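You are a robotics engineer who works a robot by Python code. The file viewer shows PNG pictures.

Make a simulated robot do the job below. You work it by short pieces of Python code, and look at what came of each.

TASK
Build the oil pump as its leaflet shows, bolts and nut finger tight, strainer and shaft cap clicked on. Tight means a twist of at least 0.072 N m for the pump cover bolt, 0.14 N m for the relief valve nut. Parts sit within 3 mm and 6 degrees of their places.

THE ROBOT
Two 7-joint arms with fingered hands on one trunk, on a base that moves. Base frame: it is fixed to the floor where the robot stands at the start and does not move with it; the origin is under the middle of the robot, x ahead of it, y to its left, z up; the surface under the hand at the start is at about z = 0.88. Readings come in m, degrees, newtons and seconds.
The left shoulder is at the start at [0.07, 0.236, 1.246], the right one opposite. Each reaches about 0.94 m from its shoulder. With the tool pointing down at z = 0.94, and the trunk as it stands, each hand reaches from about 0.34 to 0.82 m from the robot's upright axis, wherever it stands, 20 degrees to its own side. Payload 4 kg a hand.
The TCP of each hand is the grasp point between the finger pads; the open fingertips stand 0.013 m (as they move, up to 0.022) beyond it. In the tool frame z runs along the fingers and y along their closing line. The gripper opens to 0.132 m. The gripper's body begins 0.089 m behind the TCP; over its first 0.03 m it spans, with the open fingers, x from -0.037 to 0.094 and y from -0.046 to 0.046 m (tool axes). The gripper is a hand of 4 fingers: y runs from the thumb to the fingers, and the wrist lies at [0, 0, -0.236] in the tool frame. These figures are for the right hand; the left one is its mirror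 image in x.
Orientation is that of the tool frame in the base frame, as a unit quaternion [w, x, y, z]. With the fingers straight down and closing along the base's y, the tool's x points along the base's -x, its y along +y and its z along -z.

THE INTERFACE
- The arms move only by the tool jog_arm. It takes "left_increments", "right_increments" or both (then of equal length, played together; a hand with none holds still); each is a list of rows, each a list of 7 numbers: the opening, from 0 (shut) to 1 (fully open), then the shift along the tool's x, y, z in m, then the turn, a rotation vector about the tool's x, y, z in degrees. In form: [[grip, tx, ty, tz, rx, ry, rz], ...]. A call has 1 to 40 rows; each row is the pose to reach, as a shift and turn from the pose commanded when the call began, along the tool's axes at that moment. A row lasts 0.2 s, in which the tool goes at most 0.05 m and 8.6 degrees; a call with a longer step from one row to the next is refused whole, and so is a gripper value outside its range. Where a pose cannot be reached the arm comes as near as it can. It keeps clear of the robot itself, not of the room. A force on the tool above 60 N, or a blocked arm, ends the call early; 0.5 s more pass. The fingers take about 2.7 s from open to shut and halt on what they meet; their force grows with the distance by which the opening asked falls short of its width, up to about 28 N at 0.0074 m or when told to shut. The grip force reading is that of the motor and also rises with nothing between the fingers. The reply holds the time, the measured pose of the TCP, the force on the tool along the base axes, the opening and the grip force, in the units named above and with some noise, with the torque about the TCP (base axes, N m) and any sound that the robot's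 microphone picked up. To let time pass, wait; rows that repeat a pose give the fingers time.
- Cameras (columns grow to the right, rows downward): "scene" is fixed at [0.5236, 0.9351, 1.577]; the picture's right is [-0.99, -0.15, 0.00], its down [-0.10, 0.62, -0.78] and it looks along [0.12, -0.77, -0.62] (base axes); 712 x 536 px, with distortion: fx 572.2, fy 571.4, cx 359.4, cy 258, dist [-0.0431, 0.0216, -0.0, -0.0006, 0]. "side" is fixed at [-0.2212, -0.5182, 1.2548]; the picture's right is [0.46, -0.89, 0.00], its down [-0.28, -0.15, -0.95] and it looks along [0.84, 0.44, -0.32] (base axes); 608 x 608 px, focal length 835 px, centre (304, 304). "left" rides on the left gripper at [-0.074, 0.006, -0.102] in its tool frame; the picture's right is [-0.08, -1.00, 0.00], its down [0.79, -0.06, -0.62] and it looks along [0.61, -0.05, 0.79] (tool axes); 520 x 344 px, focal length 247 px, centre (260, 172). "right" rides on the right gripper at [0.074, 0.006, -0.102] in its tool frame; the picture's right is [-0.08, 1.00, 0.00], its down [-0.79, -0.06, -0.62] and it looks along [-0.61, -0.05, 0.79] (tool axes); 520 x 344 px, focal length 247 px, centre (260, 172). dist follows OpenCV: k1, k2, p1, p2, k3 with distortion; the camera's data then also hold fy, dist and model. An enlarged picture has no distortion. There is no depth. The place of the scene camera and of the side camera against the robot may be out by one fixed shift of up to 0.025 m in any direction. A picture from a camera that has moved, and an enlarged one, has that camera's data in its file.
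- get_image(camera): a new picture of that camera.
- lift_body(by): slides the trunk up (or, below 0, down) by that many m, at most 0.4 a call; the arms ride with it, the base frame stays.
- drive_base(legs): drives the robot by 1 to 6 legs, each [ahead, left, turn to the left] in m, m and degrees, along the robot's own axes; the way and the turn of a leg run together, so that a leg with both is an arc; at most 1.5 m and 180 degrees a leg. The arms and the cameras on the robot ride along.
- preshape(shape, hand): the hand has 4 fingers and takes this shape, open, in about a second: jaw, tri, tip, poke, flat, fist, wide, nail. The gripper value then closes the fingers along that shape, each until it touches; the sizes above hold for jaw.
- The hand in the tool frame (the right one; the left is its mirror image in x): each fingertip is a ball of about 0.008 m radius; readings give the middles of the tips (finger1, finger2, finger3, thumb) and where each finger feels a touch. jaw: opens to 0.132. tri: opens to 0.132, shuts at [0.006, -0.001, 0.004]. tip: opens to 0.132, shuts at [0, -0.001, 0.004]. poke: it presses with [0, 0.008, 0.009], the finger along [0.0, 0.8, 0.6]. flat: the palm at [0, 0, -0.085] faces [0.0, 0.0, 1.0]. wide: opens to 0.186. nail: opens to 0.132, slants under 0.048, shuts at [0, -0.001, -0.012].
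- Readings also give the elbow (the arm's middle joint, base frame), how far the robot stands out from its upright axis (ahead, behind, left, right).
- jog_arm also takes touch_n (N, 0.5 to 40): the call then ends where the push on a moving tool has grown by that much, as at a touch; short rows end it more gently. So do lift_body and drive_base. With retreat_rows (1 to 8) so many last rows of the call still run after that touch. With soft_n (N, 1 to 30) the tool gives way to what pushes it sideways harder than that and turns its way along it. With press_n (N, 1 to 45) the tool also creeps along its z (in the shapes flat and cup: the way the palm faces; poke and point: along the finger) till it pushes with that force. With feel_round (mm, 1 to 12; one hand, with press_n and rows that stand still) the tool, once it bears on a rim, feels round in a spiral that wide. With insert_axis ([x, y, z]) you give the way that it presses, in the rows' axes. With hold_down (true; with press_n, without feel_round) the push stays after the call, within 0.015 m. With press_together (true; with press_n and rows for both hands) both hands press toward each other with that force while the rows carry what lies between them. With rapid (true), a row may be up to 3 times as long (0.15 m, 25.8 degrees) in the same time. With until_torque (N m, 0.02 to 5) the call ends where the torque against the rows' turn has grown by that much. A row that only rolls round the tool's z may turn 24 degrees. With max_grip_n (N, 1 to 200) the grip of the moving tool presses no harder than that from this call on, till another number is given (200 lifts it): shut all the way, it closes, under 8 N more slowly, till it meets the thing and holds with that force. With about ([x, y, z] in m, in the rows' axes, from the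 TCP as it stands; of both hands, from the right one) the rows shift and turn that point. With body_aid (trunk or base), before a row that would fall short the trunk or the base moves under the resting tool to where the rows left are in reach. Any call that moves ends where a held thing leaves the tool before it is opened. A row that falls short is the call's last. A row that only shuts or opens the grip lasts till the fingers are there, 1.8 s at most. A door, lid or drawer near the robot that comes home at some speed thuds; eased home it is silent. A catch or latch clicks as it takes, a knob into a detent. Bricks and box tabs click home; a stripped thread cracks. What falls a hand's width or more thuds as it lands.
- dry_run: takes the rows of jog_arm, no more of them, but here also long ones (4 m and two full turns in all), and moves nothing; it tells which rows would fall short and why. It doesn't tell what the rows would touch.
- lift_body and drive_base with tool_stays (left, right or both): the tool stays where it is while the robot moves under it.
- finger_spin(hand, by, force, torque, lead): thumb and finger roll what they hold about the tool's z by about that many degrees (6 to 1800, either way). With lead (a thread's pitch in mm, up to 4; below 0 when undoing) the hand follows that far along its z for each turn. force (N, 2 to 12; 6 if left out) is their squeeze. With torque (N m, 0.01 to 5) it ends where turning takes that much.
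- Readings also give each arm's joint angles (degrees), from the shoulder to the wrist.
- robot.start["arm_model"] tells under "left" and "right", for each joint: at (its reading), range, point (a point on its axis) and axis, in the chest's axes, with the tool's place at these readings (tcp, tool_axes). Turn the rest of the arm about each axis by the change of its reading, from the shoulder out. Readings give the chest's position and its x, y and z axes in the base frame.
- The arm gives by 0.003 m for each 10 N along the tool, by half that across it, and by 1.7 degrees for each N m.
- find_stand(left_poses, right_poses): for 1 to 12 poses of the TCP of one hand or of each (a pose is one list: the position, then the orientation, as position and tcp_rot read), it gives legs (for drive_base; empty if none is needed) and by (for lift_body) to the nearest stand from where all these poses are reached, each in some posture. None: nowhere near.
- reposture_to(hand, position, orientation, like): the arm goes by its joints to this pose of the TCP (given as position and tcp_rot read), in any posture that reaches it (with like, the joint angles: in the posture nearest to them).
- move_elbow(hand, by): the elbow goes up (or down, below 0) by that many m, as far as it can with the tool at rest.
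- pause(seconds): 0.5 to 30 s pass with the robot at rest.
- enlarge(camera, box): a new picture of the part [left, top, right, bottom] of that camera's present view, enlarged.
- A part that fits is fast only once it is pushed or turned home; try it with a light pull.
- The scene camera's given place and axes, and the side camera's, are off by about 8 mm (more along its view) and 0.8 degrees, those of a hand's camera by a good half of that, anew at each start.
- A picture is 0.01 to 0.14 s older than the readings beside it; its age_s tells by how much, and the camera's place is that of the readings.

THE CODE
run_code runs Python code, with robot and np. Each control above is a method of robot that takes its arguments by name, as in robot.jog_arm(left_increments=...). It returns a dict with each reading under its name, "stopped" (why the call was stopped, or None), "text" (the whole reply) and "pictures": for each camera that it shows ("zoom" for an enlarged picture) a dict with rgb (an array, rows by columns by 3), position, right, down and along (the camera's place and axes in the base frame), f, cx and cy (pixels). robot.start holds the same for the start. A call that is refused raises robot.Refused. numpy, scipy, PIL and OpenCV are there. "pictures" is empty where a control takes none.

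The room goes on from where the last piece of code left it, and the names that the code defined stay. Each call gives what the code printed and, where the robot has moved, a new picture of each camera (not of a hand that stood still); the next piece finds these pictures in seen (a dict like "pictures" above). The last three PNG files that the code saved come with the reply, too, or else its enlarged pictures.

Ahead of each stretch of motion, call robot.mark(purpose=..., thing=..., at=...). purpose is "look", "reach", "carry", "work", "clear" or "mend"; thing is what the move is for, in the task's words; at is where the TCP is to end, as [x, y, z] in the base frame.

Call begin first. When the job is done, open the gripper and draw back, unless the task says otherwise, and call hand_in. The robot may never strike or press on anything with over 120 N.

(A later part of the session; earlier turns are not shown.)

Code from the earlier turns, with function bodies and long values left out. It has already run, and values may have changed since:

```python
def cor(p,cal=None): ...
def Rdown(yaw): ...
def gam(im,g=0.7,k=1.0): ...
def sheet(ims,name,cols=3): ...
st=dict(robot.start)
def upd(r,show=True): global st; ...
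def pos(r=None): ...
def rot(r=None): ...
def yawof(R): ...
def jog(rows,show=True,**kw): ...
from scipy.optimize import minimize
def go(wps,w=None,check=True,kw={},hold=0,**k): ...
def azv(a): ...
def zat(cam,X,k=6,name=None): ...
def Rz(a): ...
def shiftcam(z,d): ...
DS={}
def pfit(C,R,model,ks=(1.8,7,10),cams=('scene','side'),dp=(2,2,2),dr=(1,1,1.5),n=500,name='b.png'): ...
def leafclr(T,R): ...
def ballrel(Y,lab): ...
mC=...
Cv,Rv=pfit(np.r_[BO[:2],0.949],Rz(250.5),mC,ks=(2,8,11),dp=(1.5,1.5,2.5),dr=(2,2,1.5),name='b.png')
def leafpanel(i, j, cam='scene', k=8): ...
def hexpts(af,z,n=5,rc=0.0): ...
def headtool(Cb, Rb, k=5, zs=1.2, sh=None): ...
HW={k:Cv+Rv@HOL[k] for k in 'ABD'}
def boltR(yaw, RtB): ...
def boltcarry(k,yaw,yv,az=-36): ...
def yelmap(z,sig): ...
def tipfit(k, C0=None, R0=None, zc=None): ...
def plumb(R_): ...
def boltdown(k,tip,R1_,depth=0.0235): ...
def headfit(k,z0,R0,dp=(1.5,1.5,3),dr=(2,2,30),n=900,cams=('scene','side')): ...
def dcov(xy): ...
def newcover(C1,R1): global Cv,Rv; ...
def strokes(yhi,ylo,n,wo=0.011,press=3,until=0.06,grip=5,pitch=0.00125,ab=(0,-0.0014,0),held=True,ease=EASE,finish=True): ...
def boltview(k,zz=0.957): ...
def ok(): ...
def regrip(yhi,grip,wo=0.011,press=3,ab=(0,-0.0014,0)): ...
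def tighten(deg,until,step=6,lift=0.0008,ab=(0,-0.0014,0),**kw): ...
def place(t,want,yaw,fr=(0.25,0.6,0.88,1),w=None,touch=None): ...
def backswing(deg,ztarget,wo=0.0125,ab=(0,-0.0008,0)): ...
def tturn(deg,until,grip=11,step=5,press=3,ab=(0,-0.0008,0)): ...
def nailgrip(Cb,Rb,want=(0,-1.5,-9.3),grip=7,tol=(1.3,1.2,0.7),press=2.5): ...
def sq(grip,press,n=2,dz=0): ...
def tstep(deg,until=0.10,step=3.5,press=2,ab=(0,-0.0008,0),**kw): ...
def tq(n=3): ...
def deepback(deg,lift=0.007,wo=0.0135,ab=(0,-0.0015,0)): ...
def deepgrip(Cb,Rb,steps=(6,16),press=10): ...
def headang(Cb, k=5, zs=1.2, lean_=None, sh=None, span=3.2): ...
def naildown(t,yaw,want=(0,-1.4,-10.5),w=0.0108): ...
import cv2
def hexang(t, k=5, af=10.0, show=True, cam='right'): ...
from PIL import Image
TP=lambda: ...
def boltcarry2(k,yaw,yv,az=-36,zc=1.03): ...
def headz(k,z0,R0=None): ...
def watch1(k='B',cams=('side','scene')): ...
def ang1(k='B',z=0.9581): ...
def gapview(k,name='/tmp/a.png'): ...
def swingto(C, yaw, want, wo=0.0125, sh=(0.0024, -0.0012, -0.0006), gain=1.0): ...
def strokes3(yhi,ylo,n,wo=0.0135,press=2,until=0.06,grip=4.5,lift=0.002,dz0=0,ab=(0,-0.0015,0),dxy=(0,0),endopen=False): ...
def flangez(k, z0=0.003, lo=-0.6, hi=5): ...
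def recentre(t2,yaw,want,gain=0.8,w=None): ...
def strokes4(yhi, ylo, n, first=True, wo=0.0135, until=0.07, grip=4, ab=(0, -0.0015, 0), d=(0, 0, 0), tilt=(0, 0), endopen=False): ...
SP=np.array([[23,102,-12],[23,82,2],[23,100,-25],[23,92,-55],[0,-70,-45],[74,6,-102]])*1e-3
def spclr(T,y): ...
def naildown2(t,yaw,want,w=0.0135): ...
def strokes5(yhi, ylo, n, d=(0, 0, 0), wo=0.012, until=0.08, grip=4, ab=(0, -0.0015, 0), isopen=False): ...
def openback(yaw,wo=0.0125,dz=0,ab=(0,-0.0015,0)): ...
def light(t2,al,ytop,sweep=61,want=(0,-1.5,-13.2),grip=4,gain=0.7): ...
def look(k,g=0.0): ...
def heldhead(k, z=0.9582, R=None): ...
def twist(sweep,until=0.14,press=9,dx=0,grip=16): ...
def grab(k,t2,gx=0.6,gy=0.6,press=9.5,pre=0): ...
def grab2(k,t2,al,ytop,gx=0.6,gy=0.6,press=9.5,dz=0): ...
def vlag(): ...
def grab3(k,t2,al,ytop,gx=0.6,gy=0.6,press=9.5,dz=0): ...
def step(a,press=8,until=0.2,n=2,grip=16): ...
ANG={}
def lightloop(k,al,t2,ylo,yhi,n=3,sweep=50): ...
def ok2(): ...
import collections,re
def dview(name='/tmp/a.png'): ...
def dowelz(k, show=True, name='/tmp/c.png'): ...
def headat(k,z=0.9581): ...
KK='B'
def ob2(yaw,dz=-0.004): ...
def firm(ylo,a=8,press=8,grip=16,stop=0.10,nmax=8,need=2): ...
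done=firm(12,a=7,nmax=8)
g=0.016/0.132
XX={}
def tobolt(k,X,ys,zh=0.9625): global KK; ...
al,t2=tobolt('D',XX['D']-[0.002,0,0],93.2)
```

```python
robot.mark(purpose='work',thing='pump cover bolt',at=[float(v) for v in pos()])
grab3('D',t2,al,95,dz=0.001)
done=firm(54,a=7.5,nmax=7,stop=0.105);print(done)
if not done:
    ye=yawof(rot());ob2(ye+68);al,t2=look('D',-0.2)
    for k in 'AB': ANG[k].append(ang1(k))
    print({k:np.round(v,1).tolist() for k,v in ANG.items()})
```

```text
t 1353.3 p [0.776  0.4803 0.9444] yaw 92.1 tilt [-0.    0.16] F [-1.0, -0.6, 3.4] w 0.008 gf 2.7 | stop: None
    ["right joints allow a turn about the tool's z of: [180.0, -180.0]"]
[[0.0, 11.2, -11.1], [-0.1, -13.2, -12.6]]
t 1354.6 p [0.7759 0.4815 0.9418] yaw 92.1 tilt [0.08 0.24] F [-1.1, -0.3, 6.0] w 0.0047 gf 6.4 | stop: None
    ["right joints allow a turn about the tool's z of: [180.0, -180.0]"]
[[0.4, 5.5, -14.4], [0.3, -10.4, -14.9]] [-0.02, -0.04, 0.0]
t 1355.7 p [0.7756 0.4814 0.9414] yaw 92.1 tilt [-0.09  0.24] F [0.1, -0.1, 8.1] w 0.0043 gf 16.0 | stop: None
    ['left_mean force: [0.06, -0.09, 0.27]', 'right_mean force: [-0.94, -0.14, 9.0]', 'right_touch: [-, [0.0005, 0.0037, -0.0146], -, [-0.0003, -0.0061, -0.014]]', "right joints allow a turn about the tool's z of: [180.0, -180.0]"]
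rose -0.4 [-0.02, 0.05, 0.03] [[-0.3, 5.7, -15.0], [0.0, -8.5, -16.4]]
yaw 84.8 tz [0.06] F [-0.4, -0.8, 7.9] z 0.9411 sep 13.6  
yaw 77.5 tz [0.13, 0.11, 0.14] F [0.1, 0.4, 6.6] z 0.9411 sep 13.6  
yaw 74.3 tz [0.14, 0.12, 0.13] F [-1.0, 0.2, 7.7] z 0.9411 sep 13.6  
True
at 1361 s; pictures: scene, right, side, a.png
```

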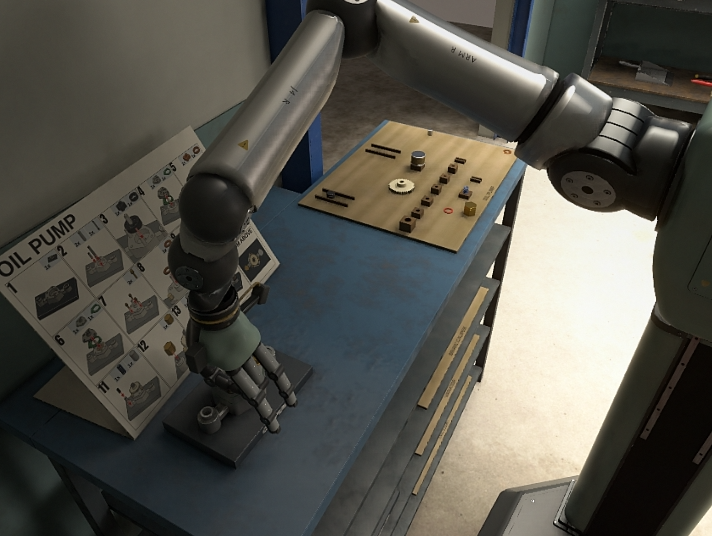

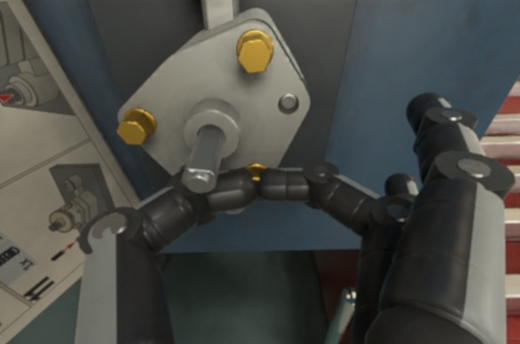

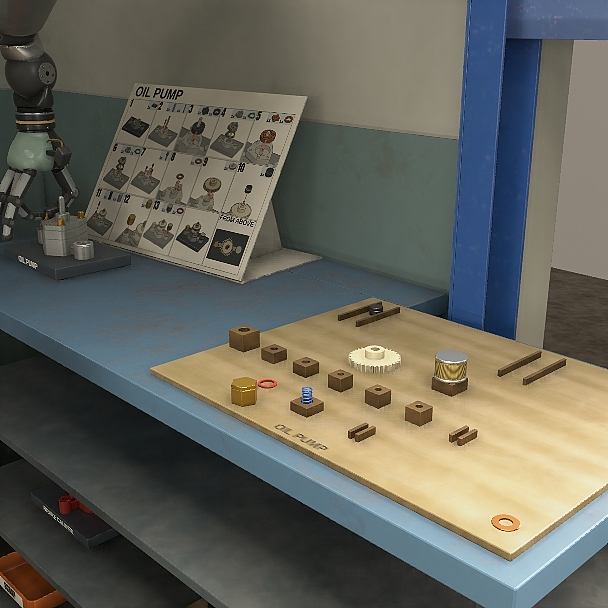

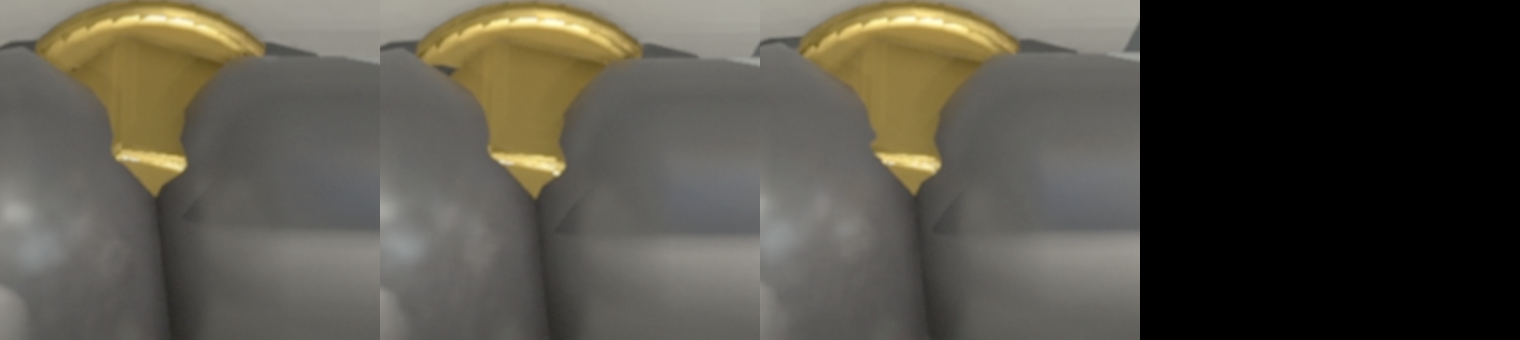

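```python
done=firm(54,a=4,nmax=4,stop=0.105);print(done)
def leave():
    robot.mark(purpose='clear',thing='pump cover bolt',at=[float(v) for v in pos()+[0,0,0.026]])
    g=0.016/0.132
    r=jog([[g,0,0,-0.002,0,0,0],[g,0,0,-0.010,0,0,0],[g,0,0,-0.026,0,0,0]],max_grip_n=5)
    upd(robot.pause(seconds=0.5),False)
    for k in 'BAD':
        a_,XX[k]=headat(k);ANG[k].append(a_)
    print({k:np.round(v,1).tolist() for k,v in ANG.items()},XX)
if done: leave()
```

```text
yaw 70.2 tz [0.1, 0.09, 0.04] F [-0.8, -0.4, 7.7] z 0.9409 sep 13.6  
yaw 66.3 tz [0.07] F [0.0, 10.8, 3.2] z 0.9416 sep 11.1  
grip is off
False
at 1365 s; pictures: scene, right, side, a.png
```

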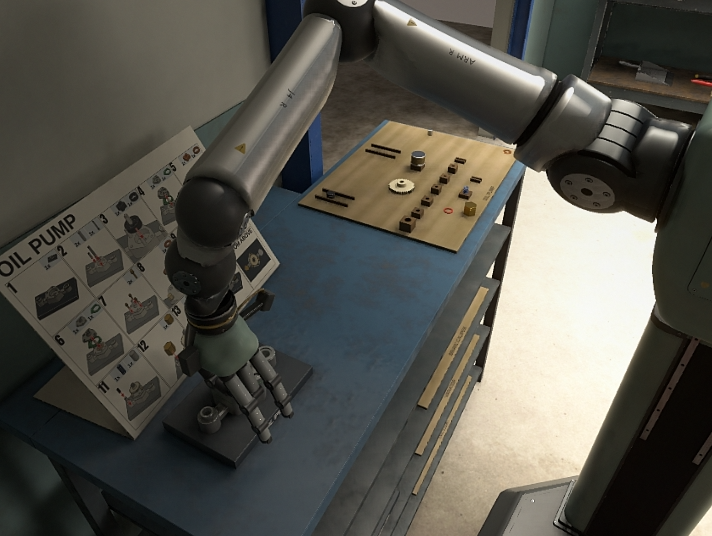

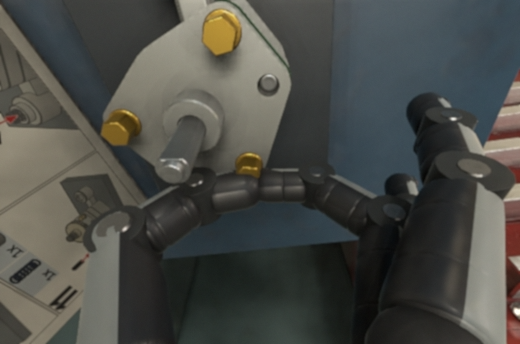

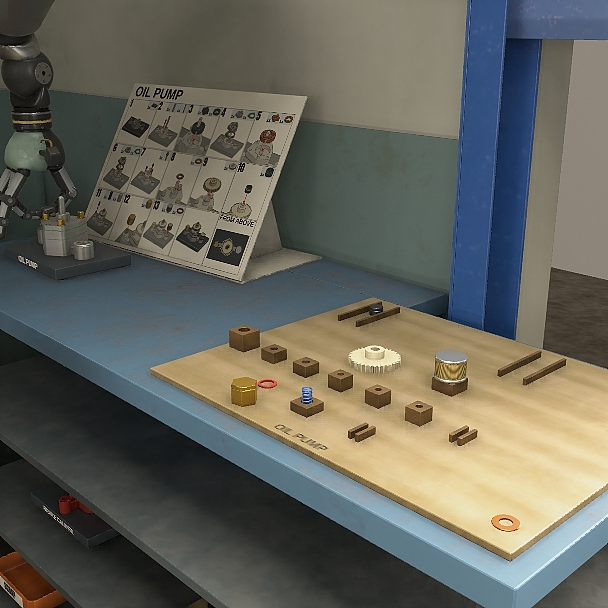

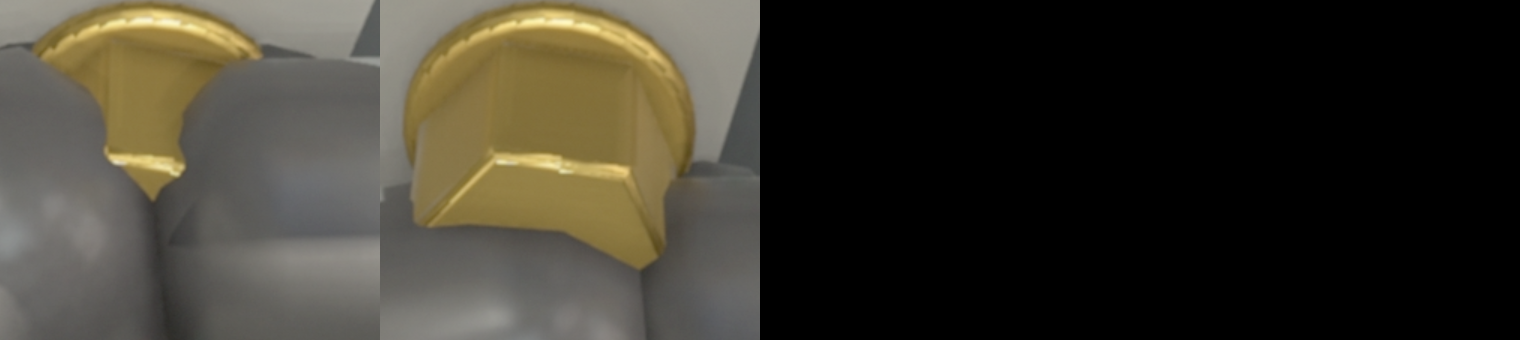

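```python
robot.mark(purpose='clear',thing='pump cover bolt',at=[float(v) for v in pos()+[0,0,0.026]])
g=0.0145/0.132
r=jog([[0,-0.001,0,-0.004,0,0,0],[0,-0.002,0,-0.012,0,0,0],[0,-0.002,0,-0.020,0,0,0],[g,-0.002,0,-0.026,0,0,0]],max_grip_n=3)
upd(robot.pause(seconds=0.5),False)
for k in 'BAD':
    a_,XX[k]=headat(k);ANG[k].append(a_)
print({k:np.round(v,1).tolist() for k,v in ANG.items()},XX)
sheet([dowelz('C'),dowelz('E')],'/tmp/c.png',2)
```

```text
t 1366.8 p [0.7764 0.4855 0.965 ] yaw 66.2 tilt [ 0.03 -0.25] F [0.0, -0.1, 0.0] w 0.0128 gf 0.1 | stop: None
    ["right joints allow a turn about the tool's z of: [160.0, -210.0]"]
head in tool [62.72 -3.48  6.04] shift [ 5.4  1.8 -1.3]
aligned yaw mod60 51.2 lag -14.9 tool [62.53 -4.03  6.04]
head in tool [ 29.52 -50.39   6.17] shift [ 3.9 -0.7 -1.2]
aligned yaw mod60 34.8 lag 28.6 tool [ 29.48 -50.6    6.17]
head in tool [ 5.4  -0.96  6.02] shift [ 4.2  0.2 -1.1]
aligned yaw mod60 23.5 lag 17.3 tool [ 5.43 -0.67  6.02]
{'A': [59.3, 3.4, 10.7, 20.7, 27.6, 22.8, 33.0, 34.8], 'B': [58.0, 58.2, 57.9, 58.7, 57.0, 29.3, 48.3, 51.2], 'D': [53.4, 27.4, 32.4, 33.2, 23.5]} {'B': array([0.7545, 0.4264, 0.9594]), 'A': array([0.8105, 0.4379, 0.9593]), 'D': array([0.7745, 0.48  , 0.9592])}
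at 1367 s; pictures: scene, right, side, b.png, c.png
```

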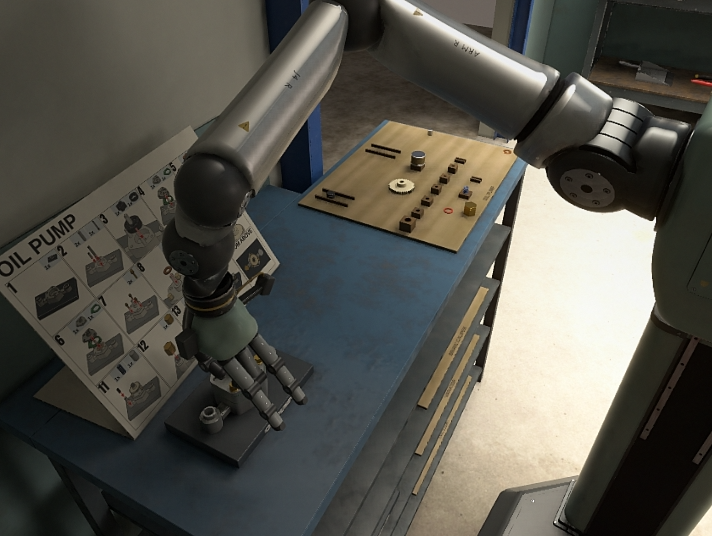

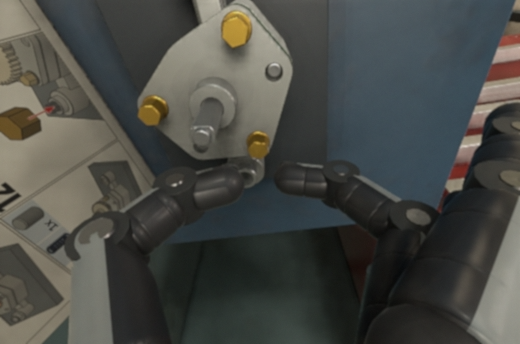

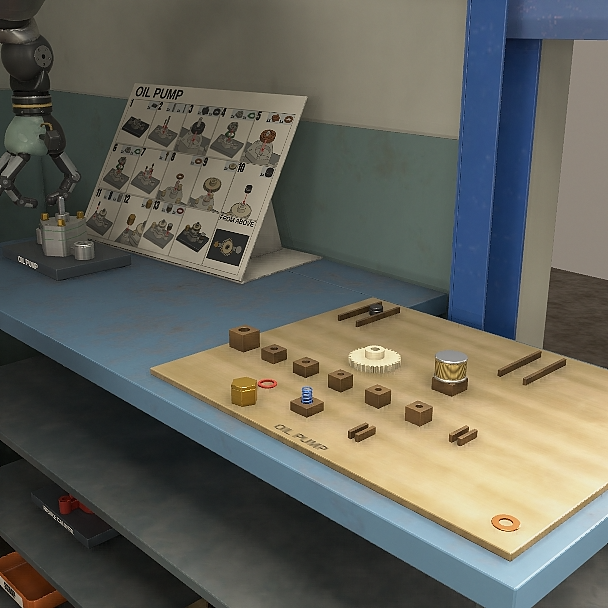

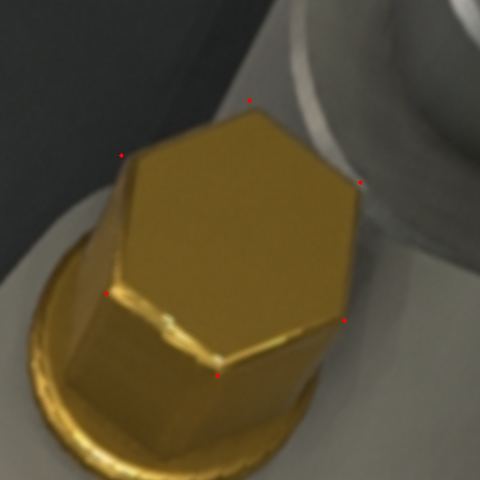

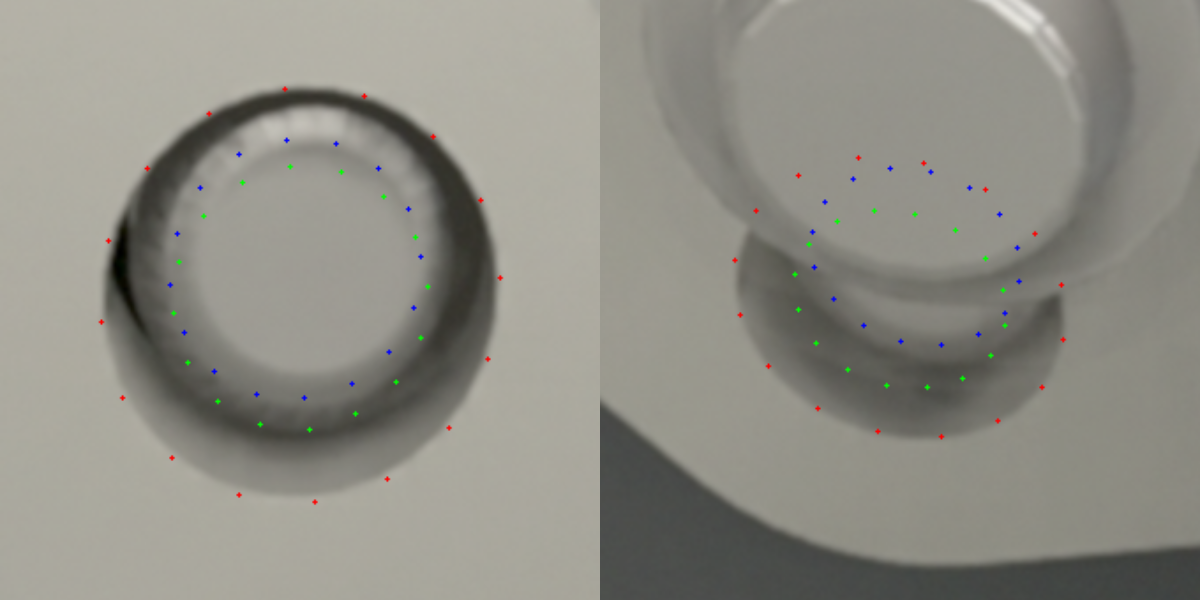

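```python
C0,R0_=Cv.copy(),Rv.copy()
out=pfit(Cv+[-0.003,-0.001,0],Rv,mC,dp=(3,3,0.5),dr=(0.3,0.3,3));C1,R1=out[:2]
print(C1,np.degrees(np.arctan2(R1[1,0],R1[0,0])),np.degrees(np.arctan2(Rv[1,0],Rv[0,0])),np.degrees(R1[:2,2]))
```

```text
[0.7838 0.4476 0.9486] -109.60017272919042 -110.9247705591841 [0.0151 0.0599]
at 1367 s; pictures: b.png
```

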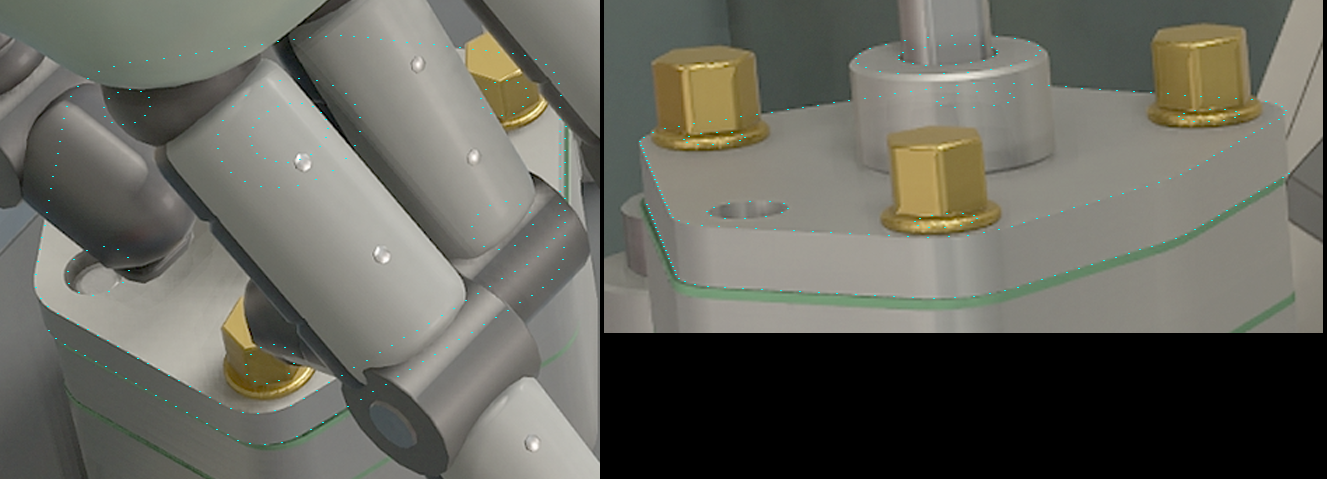

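```python
newcover(Cv+[-0.003,-0.0018,0],Rz(1.3)@Rv)
for y in (195,200,205,210,215):
    T=np.r_[HW['A'][:2],0.941];print(y,round(leafclr(T,Rdown(y)),3),spclr(T,y))
print(SP)
```

```text
195 0.009 [0.023 0.024 0.03  0.048 0.129 0.068]
200 0.003 [0.017 0.02  0.024 0.043 0.133 0.07 ]
205 -0.003 [0.012 0.016 0.019 0.038 0.138 0.073]
210 -0.007 [0.007 0.012 0.014 0.034 0.142 0.077]
215 -0.011 [0.003 0.009 0.01  0.03  0.145 0.081]
[[ 0.023  0.102 -0.012]
 [ 0.023  0.082  0.002]
 [ 0.023  0.1   -0.025]
 [ 0.023  0.092 -0.055]
 [ 0.    -0.07  -0.045]
 [ 0.074  0.006 -0.102]]
at 1367 s; pictures: none, as the robot has not moved
```

```python
SHB=np.array([0.001,-0.0015,-0.0008])
al,t2=tobolt('A',XX['A']+[0.0005,0,0],154.8)
out=pfit(Cv,Rv,mC,dp=(3,3,0.5),dr=(0.3,0.3,3));C1,R1=out[:2]
print(C1,Cv,np.degrees(np.arctan2(R1[1,0],R1[0,0])),np.degrees(np.arctan2(Rv[1,0],Rv[0,0])),np.degrees(R1[:2,2]))
```

```text
t 1372.1 p [0.813  0.4353 0.963 ] yaw 154.6 tilt [0.25 0.06] F [0.4, 0.1, 0.0] w 0.0128 gf 0.1 | stop: None
    ['left_mean force: [-0.13, -0.08, 0.04]', 'right_mean force: [0.13, -0.1, 0.02]', "right joints allow a turn about the tool's z of: [260.0, -120.0]"]
head in tool [-2.64 -1.68  3.52] shift [-0.1 -2.  -1.1] aligned yaw mod60 35.8 lag 1.2 score 0.39
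aligned yaw mod60 35.9 lag 1.3 tool [-2.67 -1.71  3.52]
t 1373.8 p [0.8112 0.4352 0.9449] yaw 154.6 tilt [0.25 0.06] F [0.3, 0.0, 1.9] w 0.0132 gf 0.0 | stop: None
    ["right joints allow a turn about the tool's z of: [260.0, -120.0]"]
head in tool [ -0.6   -2.83 -14.52] shift [-0.4 -1.9 -1.2] aligned yaw mod60 36.3 lag 1.7 score 0.37
aligned yaw mod60 37.3 lag 2.7 tool [ -0.61  -2.86 -14.52]
[0.7839 0.4477 0.9486] [0.7812 0.4468 0.9486] -109.60553577843208 -109.6247705591841 [-0.1125  0.02  ]
at 1374 s; pictures: scene, right, side, b.png, b.png
```

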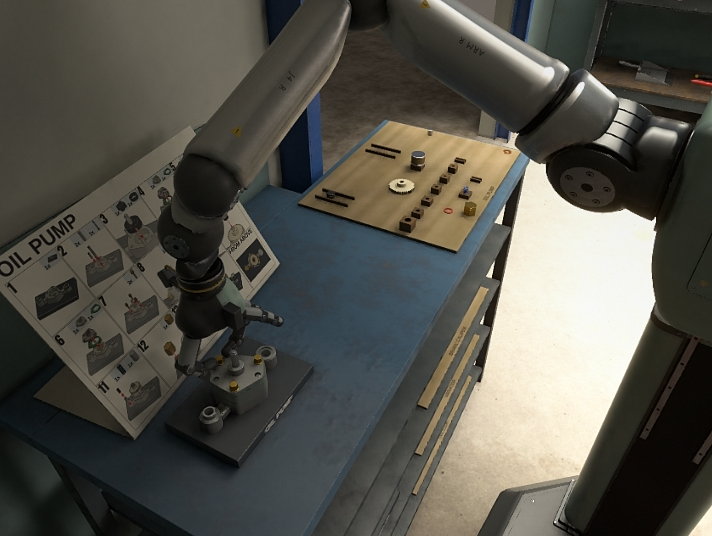

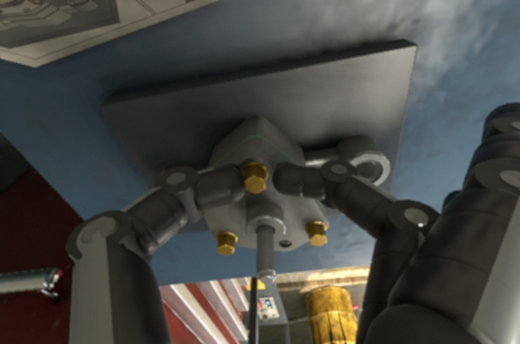

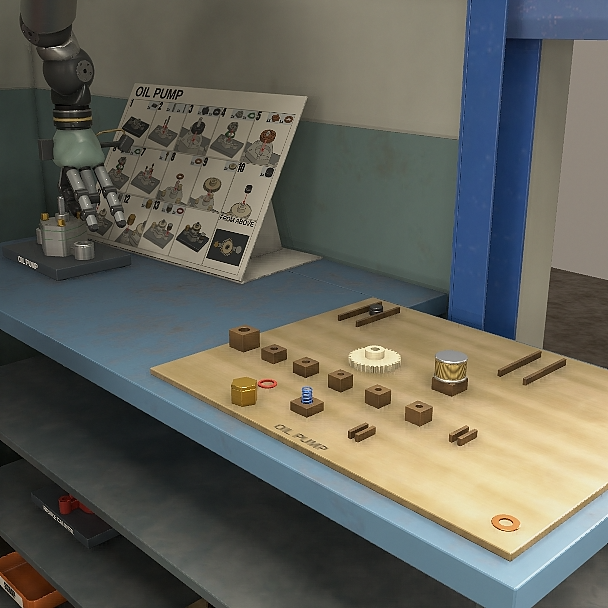

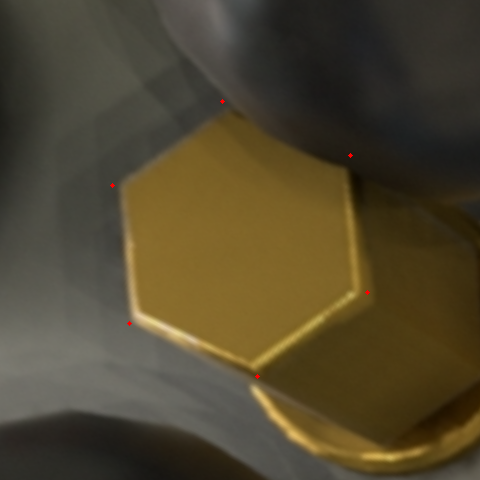

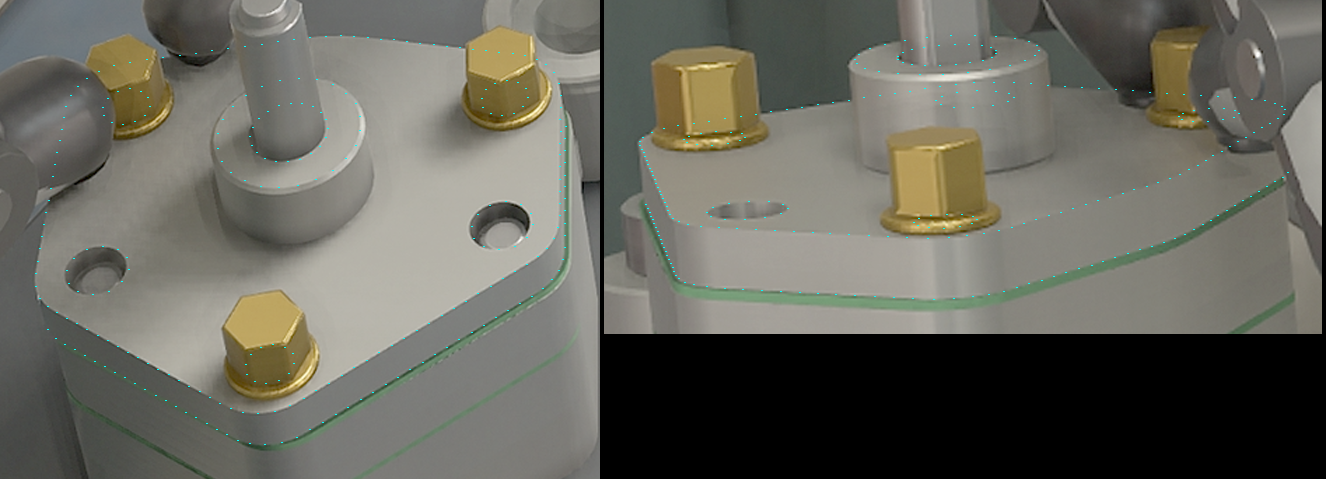

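```python
newcover(C1,Rz(np.degrees(np.arctan2(R1[1,0],R1[0,0]))));SHB=np.array([0.0026,-0.001,-0.001])
robot.mark(purpose='work',thing='pump cover bolt',at=[float(v) for v in pos()])
grab3('A',t2,36,158,dz=0)
done=firm(119,a=7.5,nmax=6,stop=0.11);print(done)
if not done and ok2():
    ye=yawof(rot());ob2(ye+68);al,t2=look('A',-0.2)
    for k in 'BD': ANG[k].append(ang1(k))
    print({k:np.round(v,1).tolist() for k,v in ANG.items()})
```

```text
t 1374.9 p [0.8112 0.4365 0.9447] yaw 156.1 tilt [0.02 0.11] F [-0.5, -0.7, 4.1] w 0.0078 gf 3.1 | stop: None
    ["right joints allow a turn about the tool's z of: [260.0, -120.0]"]
[[-0.1, 9.5, -11.0], [-0.3, -14.5, -12.8]]
t 1376.2 p [0.8112 0.4372 0.9427] yaw 156.1 tilt [0.14 0.09] F [-1.1, -2.4, 8.1] w 0.0057 gf 6.1 | stop: None
    ['right_touch: [-, [-0.0008, 0.0045, -0.0089], -, [-0.0005, -0.006, -0.0086]]', "right joints allow a turn about the tool's z of: [260.0, -120.0]"]
[[0.3, 5.7, -14.8], [0.1, -9.9, -15.1]] [0.0, -0.02, 0.03]
t 1377.1 p [0.8101 0.436  0.9408] yaw 156.1 tilt [ 0.11 -0.02] F [-0.8, -2.1, 9.1] w 0.0052 gf 16.1 | stop: None
    ['left_mean force: [0.17, 0.31, 0.08]', 'right_mean force: [-0.57, -1.77, 8.62]', 'right_touch: [-, [-0.0003, 0.004, -0.0139], -, [-0.0001, -0.0055, -0.014]]', "right joints allow a turn about the tool's z of: [260.0, -120.0]"]
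rose -1.9 [-0.06, 0.06, 0.02] [[0.2, 5.6, -14.9], [0.7, -8.8, -15.8]]
yaw 148.8 tz [0.05] F [-0.5, 0.0, 8.6] z 0.9412 sep 14.7  
yaw 141.4 tz [0.07] F [-0.3, -2.0, 7.6] z 0.9426 sep 14.7  
yaw 134.1 tz [0.12, 0.13, 0.04] F [0.0, -0.6, 7.5] z 0.9426 sep 14.7  
yaw 126.5 tz [-0.04] F [-9.4, 6.0, 4.4] z 0.9424 sep 12.0  
grip is off
False
at 1383 s; pictures: scene, right, side, a.png
```

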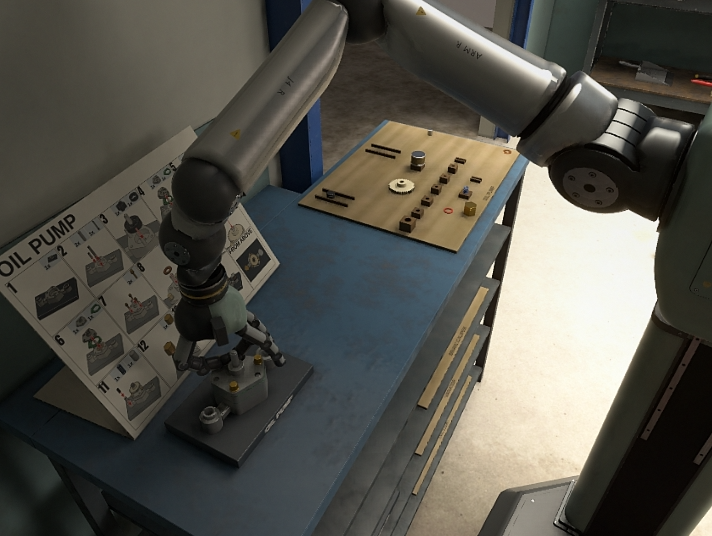

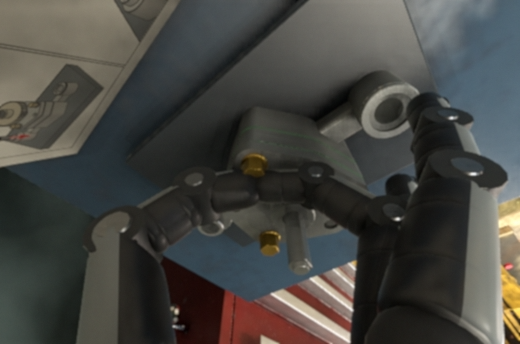

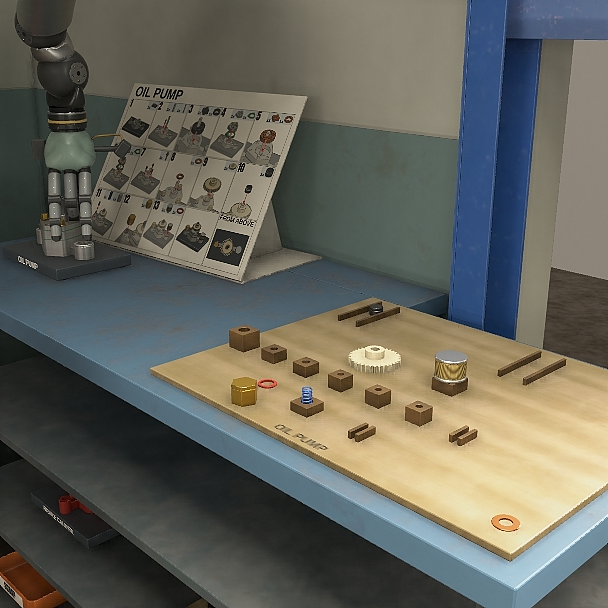

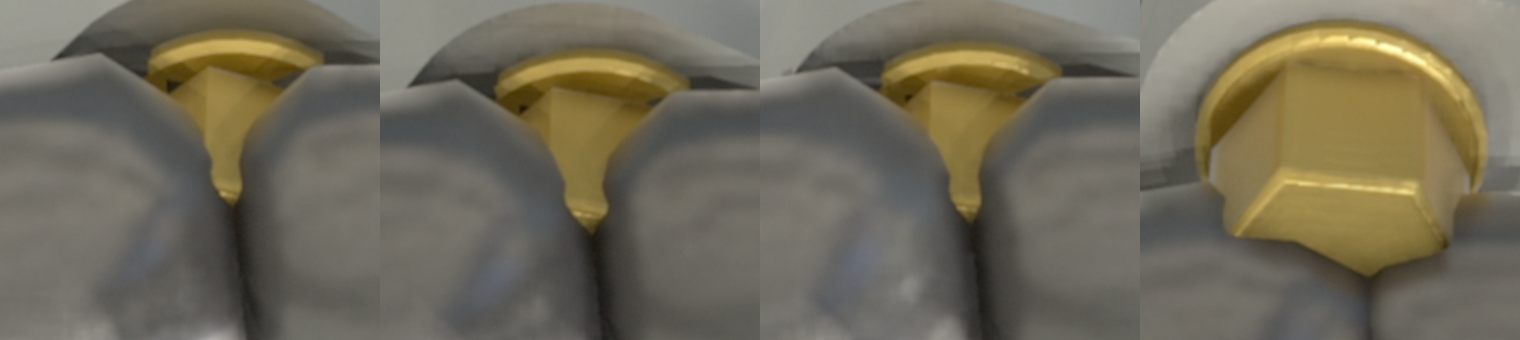

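```python
robot.mark(purpose='clear',thing='pump cover bolt',at=[float(v) for v in pos()+[0,0,0.03]])
g=0.0145/0.132
r=jog([[0,-0.001,0,-0.004,0,0,0],[0,-0.001,0,-0.013,0,0,0],[0,0.001,0,-0.023,0,0,0],[g,0.003,0,-0.030,0,0,0]],max_grip_n=3)
upd(robot.pause(seconds=0.5),False)
out=pfit(Cv,Rv,mC,dp=(3,3,0.5),dr=(0.3,0.3,3),name='c.png');C1,R1=out[:2];an=lambda R:np.degrees(np.arctan2(R[1,0],R[0,0]))
print(C1,Cv,an(R1),an(Rv))
newcover(C1,Rz(an(R1)))
for k in 'BAD':
    a_,XX[k]=headat(k);ANG[k].append(a_)
print({k:np.round(v,1).tolist() for k,v in ANG.items()},XX)
```

```text
t 1384.5 p [0.8128 0.434  0.9685] yaw 126.3 tilt [0.05 0.1 ] F [0.3, 0.0, -0.8] w 0.0096 gf 0.0 | stop: None
    ["right joints allow a turn about the tool's z of: [230.0, -150.0]"]
[0.784  0.4475 0.9486] [0.7839 0.4477 0.9486] -109.74604262102922 -109.60553577843208
head in tool [-27.33  43.91   9.64] shift [-1.4 -3.4 -0.9]
aligned yaw mod60 16.8 lag 10.6 tool [-27.39  43.8    9.64]
head in tool [-3.07 -1.47  9.35] shift [ 2.3 -0.7 -1.3]
aligned yaw mod60 27.1 lag 20.9 tool [-3.02 -1.46  9.35]
head in tool [-58.4    2.55   9.14] shift [ 2.2 -0.7 -1.5]
aligned yaw mod60 23.9 lag 17.6 tool [-58.33   2.68   9.14]
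{'A': [59.3, 3.4, 10.7, 20.7, 27.6, 22.8, 33.0, 34.8, 27.1], 'B': [58.0, 58.2, 57.9, 58.7, 57.0, 29.3, 48.3, 51.2, 16.8], 'D': [53.4, 27.4, 32.4, 33.2, 23.5, 23.9]} {'B': array([0.761 , 0.4302, 0.959 ]), 'A': array([0.8119, 0.4373, 0.9594]), 'D': array([0.7759, 0.4795, 0.9596])}
at 1385 s; pictures: scene, right, side, c.png, b.png
```

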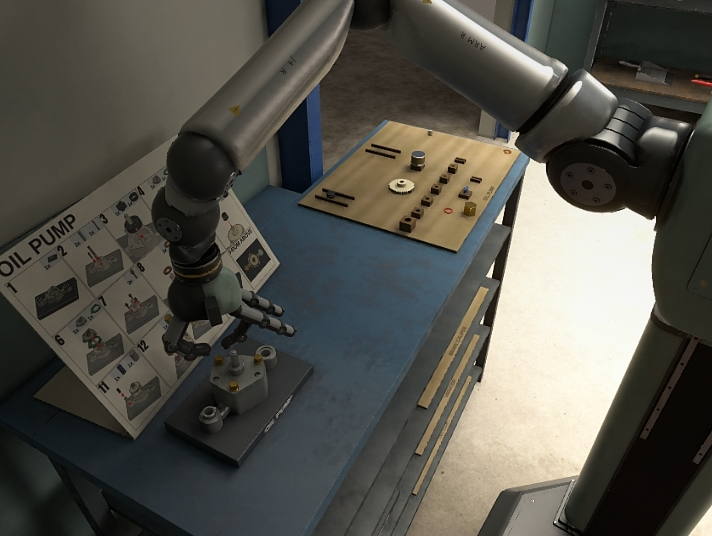

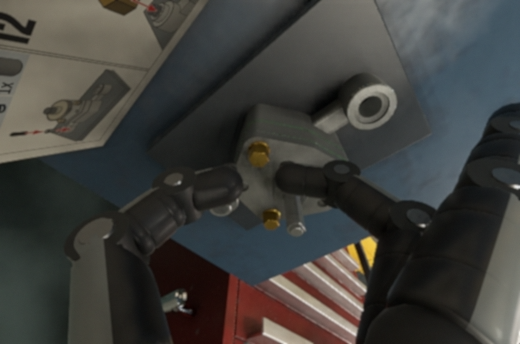

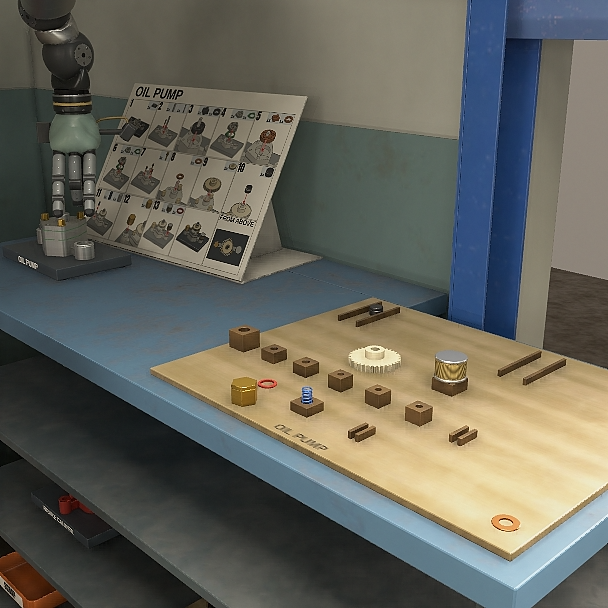

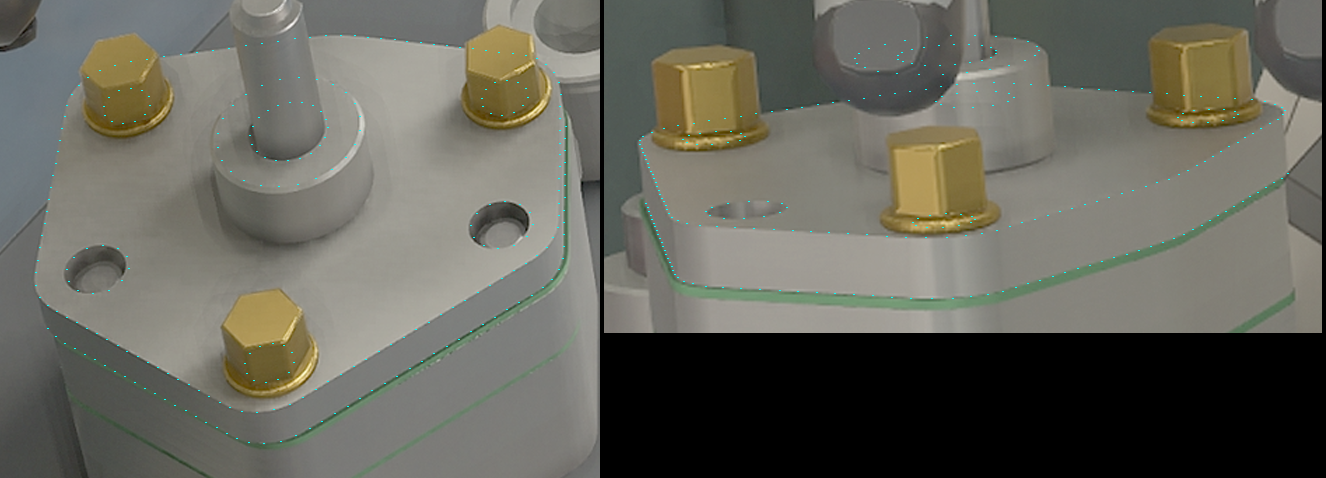

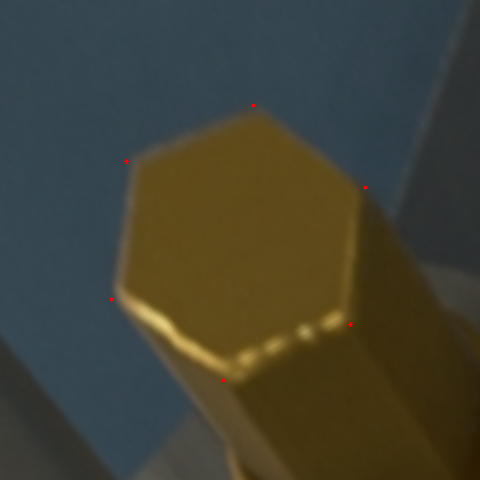

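```python
def hexfix(C,af=10.,cam='scene',k=30,rng_=1.5):
    z=shiftcam(zat(cam,C-[0,0,0.003],k),DS[cam]);q=cor(z);N=int(af*24);s=1e-3/24
    u=(np.arange(2*N)-N+0.5)*s;X,Y=np.meshgrid(u,-u);Pw=C+np.stack([X,Y,0*X],-1);D=Pw-np.array(q['position'])
    zz=D@np.array(q['along']);mx=(q['f']*(D@np.array(q['right']))/zz+q['cx']).astype('f4');my=(q['f']*(D@np.array(q['down']))/zz+q['cy']).astype('f4')
    im=cv2.remap(z['rgb'],mx,my,cv2.INTER_LINEAR).astype('f4');g=cv2.GaussianBlur(im[...,0]-im[...,2],(0,0),4);l=cv2.GaussianBlur(im.mean(2),(0,0),4)
    G=[np.gradient(a) for a in (g,l)]
    def sc(x):
        tot=0
        for j in range(6):
            n=azv(x[2]+60*j)[:2];e=np.array([-n[1],n[0]]);p=x[:2]+n*(af/2-0.15)+np.linspace(-0.22*af,0.22*af,15)[:,None]*e
            ix=(N-0.5+p[:,0]*24).astype('f4')[None];iy=(N-0.5-p[:,1]*24).astype('f4')[None];v=0
            for gy,gx in G: v=v+np.abs(cv2.remap(gx,ix,iy,1)*n[0]-cv2.remap(gy,ix,iy,1)*n[1])
            tot+=np.sqrt(v).mean()
        return -tot
    gg=np.arange(-rng_,rng_+.1,rng_/4)
    cs=sorted(([i,j,a] for i in gg for j in gg for a in range(0,60,5)),key=lambda x:sc(np.array(x)))[:3]
    o=min((minimize(sc,np.array(c,float),method='Nelder-Mead',options=dict(initial_simplex=np.array(c)+np.vstack([np.zeros(3),np.diag([.15,.15,2])]))) for c in cs),key=lambda o:o.fun)
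    im8=np.ascontiguousarray(gam(im.astype('u1'),0.7))
    for j in range(6):
        p=o.x[:2]+azv(o.x[2]+30+60*j)[:2]*af/np.sqrt(3);cv2.circle(im8,(int(N+p[0]*24),int(N-p[1]*24)),3,(255,0,0),-1)
    return (o.x[2]+30)%60,C+np.r_[o.x[:2]*1e-3,0],im8
def boltangs(name='/tmp/c.png'):
    o=[hexfix(np.r_[HW[k][:2],0.958]) for k in 'ABD'];sheet([x[2] for x in o],name,3);a={k:round(float(x[0]),1) for k,x in zip('ABD',o)};print(a);return a
REF=boltangs()
```

```text
{'A': 25.6, 'B': 47.4, 'D': 25.3}
at 1385 s; pictures: c.png
```

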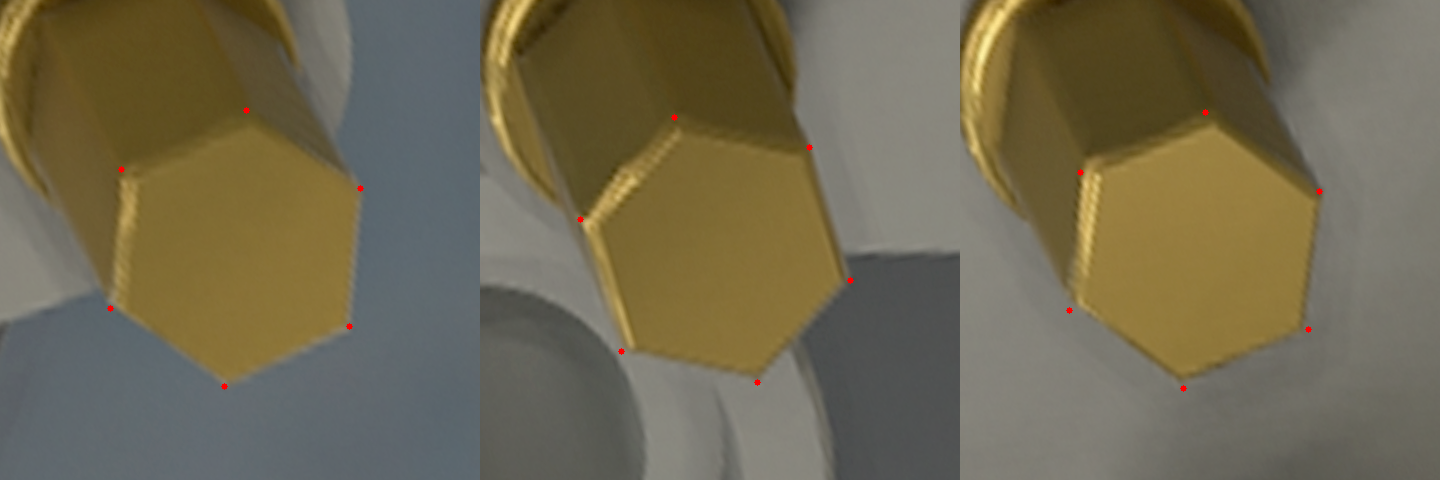

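```python
REFT=an(Rv)
ims=[leafpanel(i,j,'side',10) for i,j in ((1,2),(1,3),(1,4),(2,2),(2,3),(2,4))]
sheet(ims,'/tmp/a.png',3)
ims=[leafpanel(i,j,'scene',6) for i,j in ((2,0),(2,1))]
sheet(ims,'/tmp/b.png',2)
```

```text
at 1385 s; pictures: a.png, b.png
```

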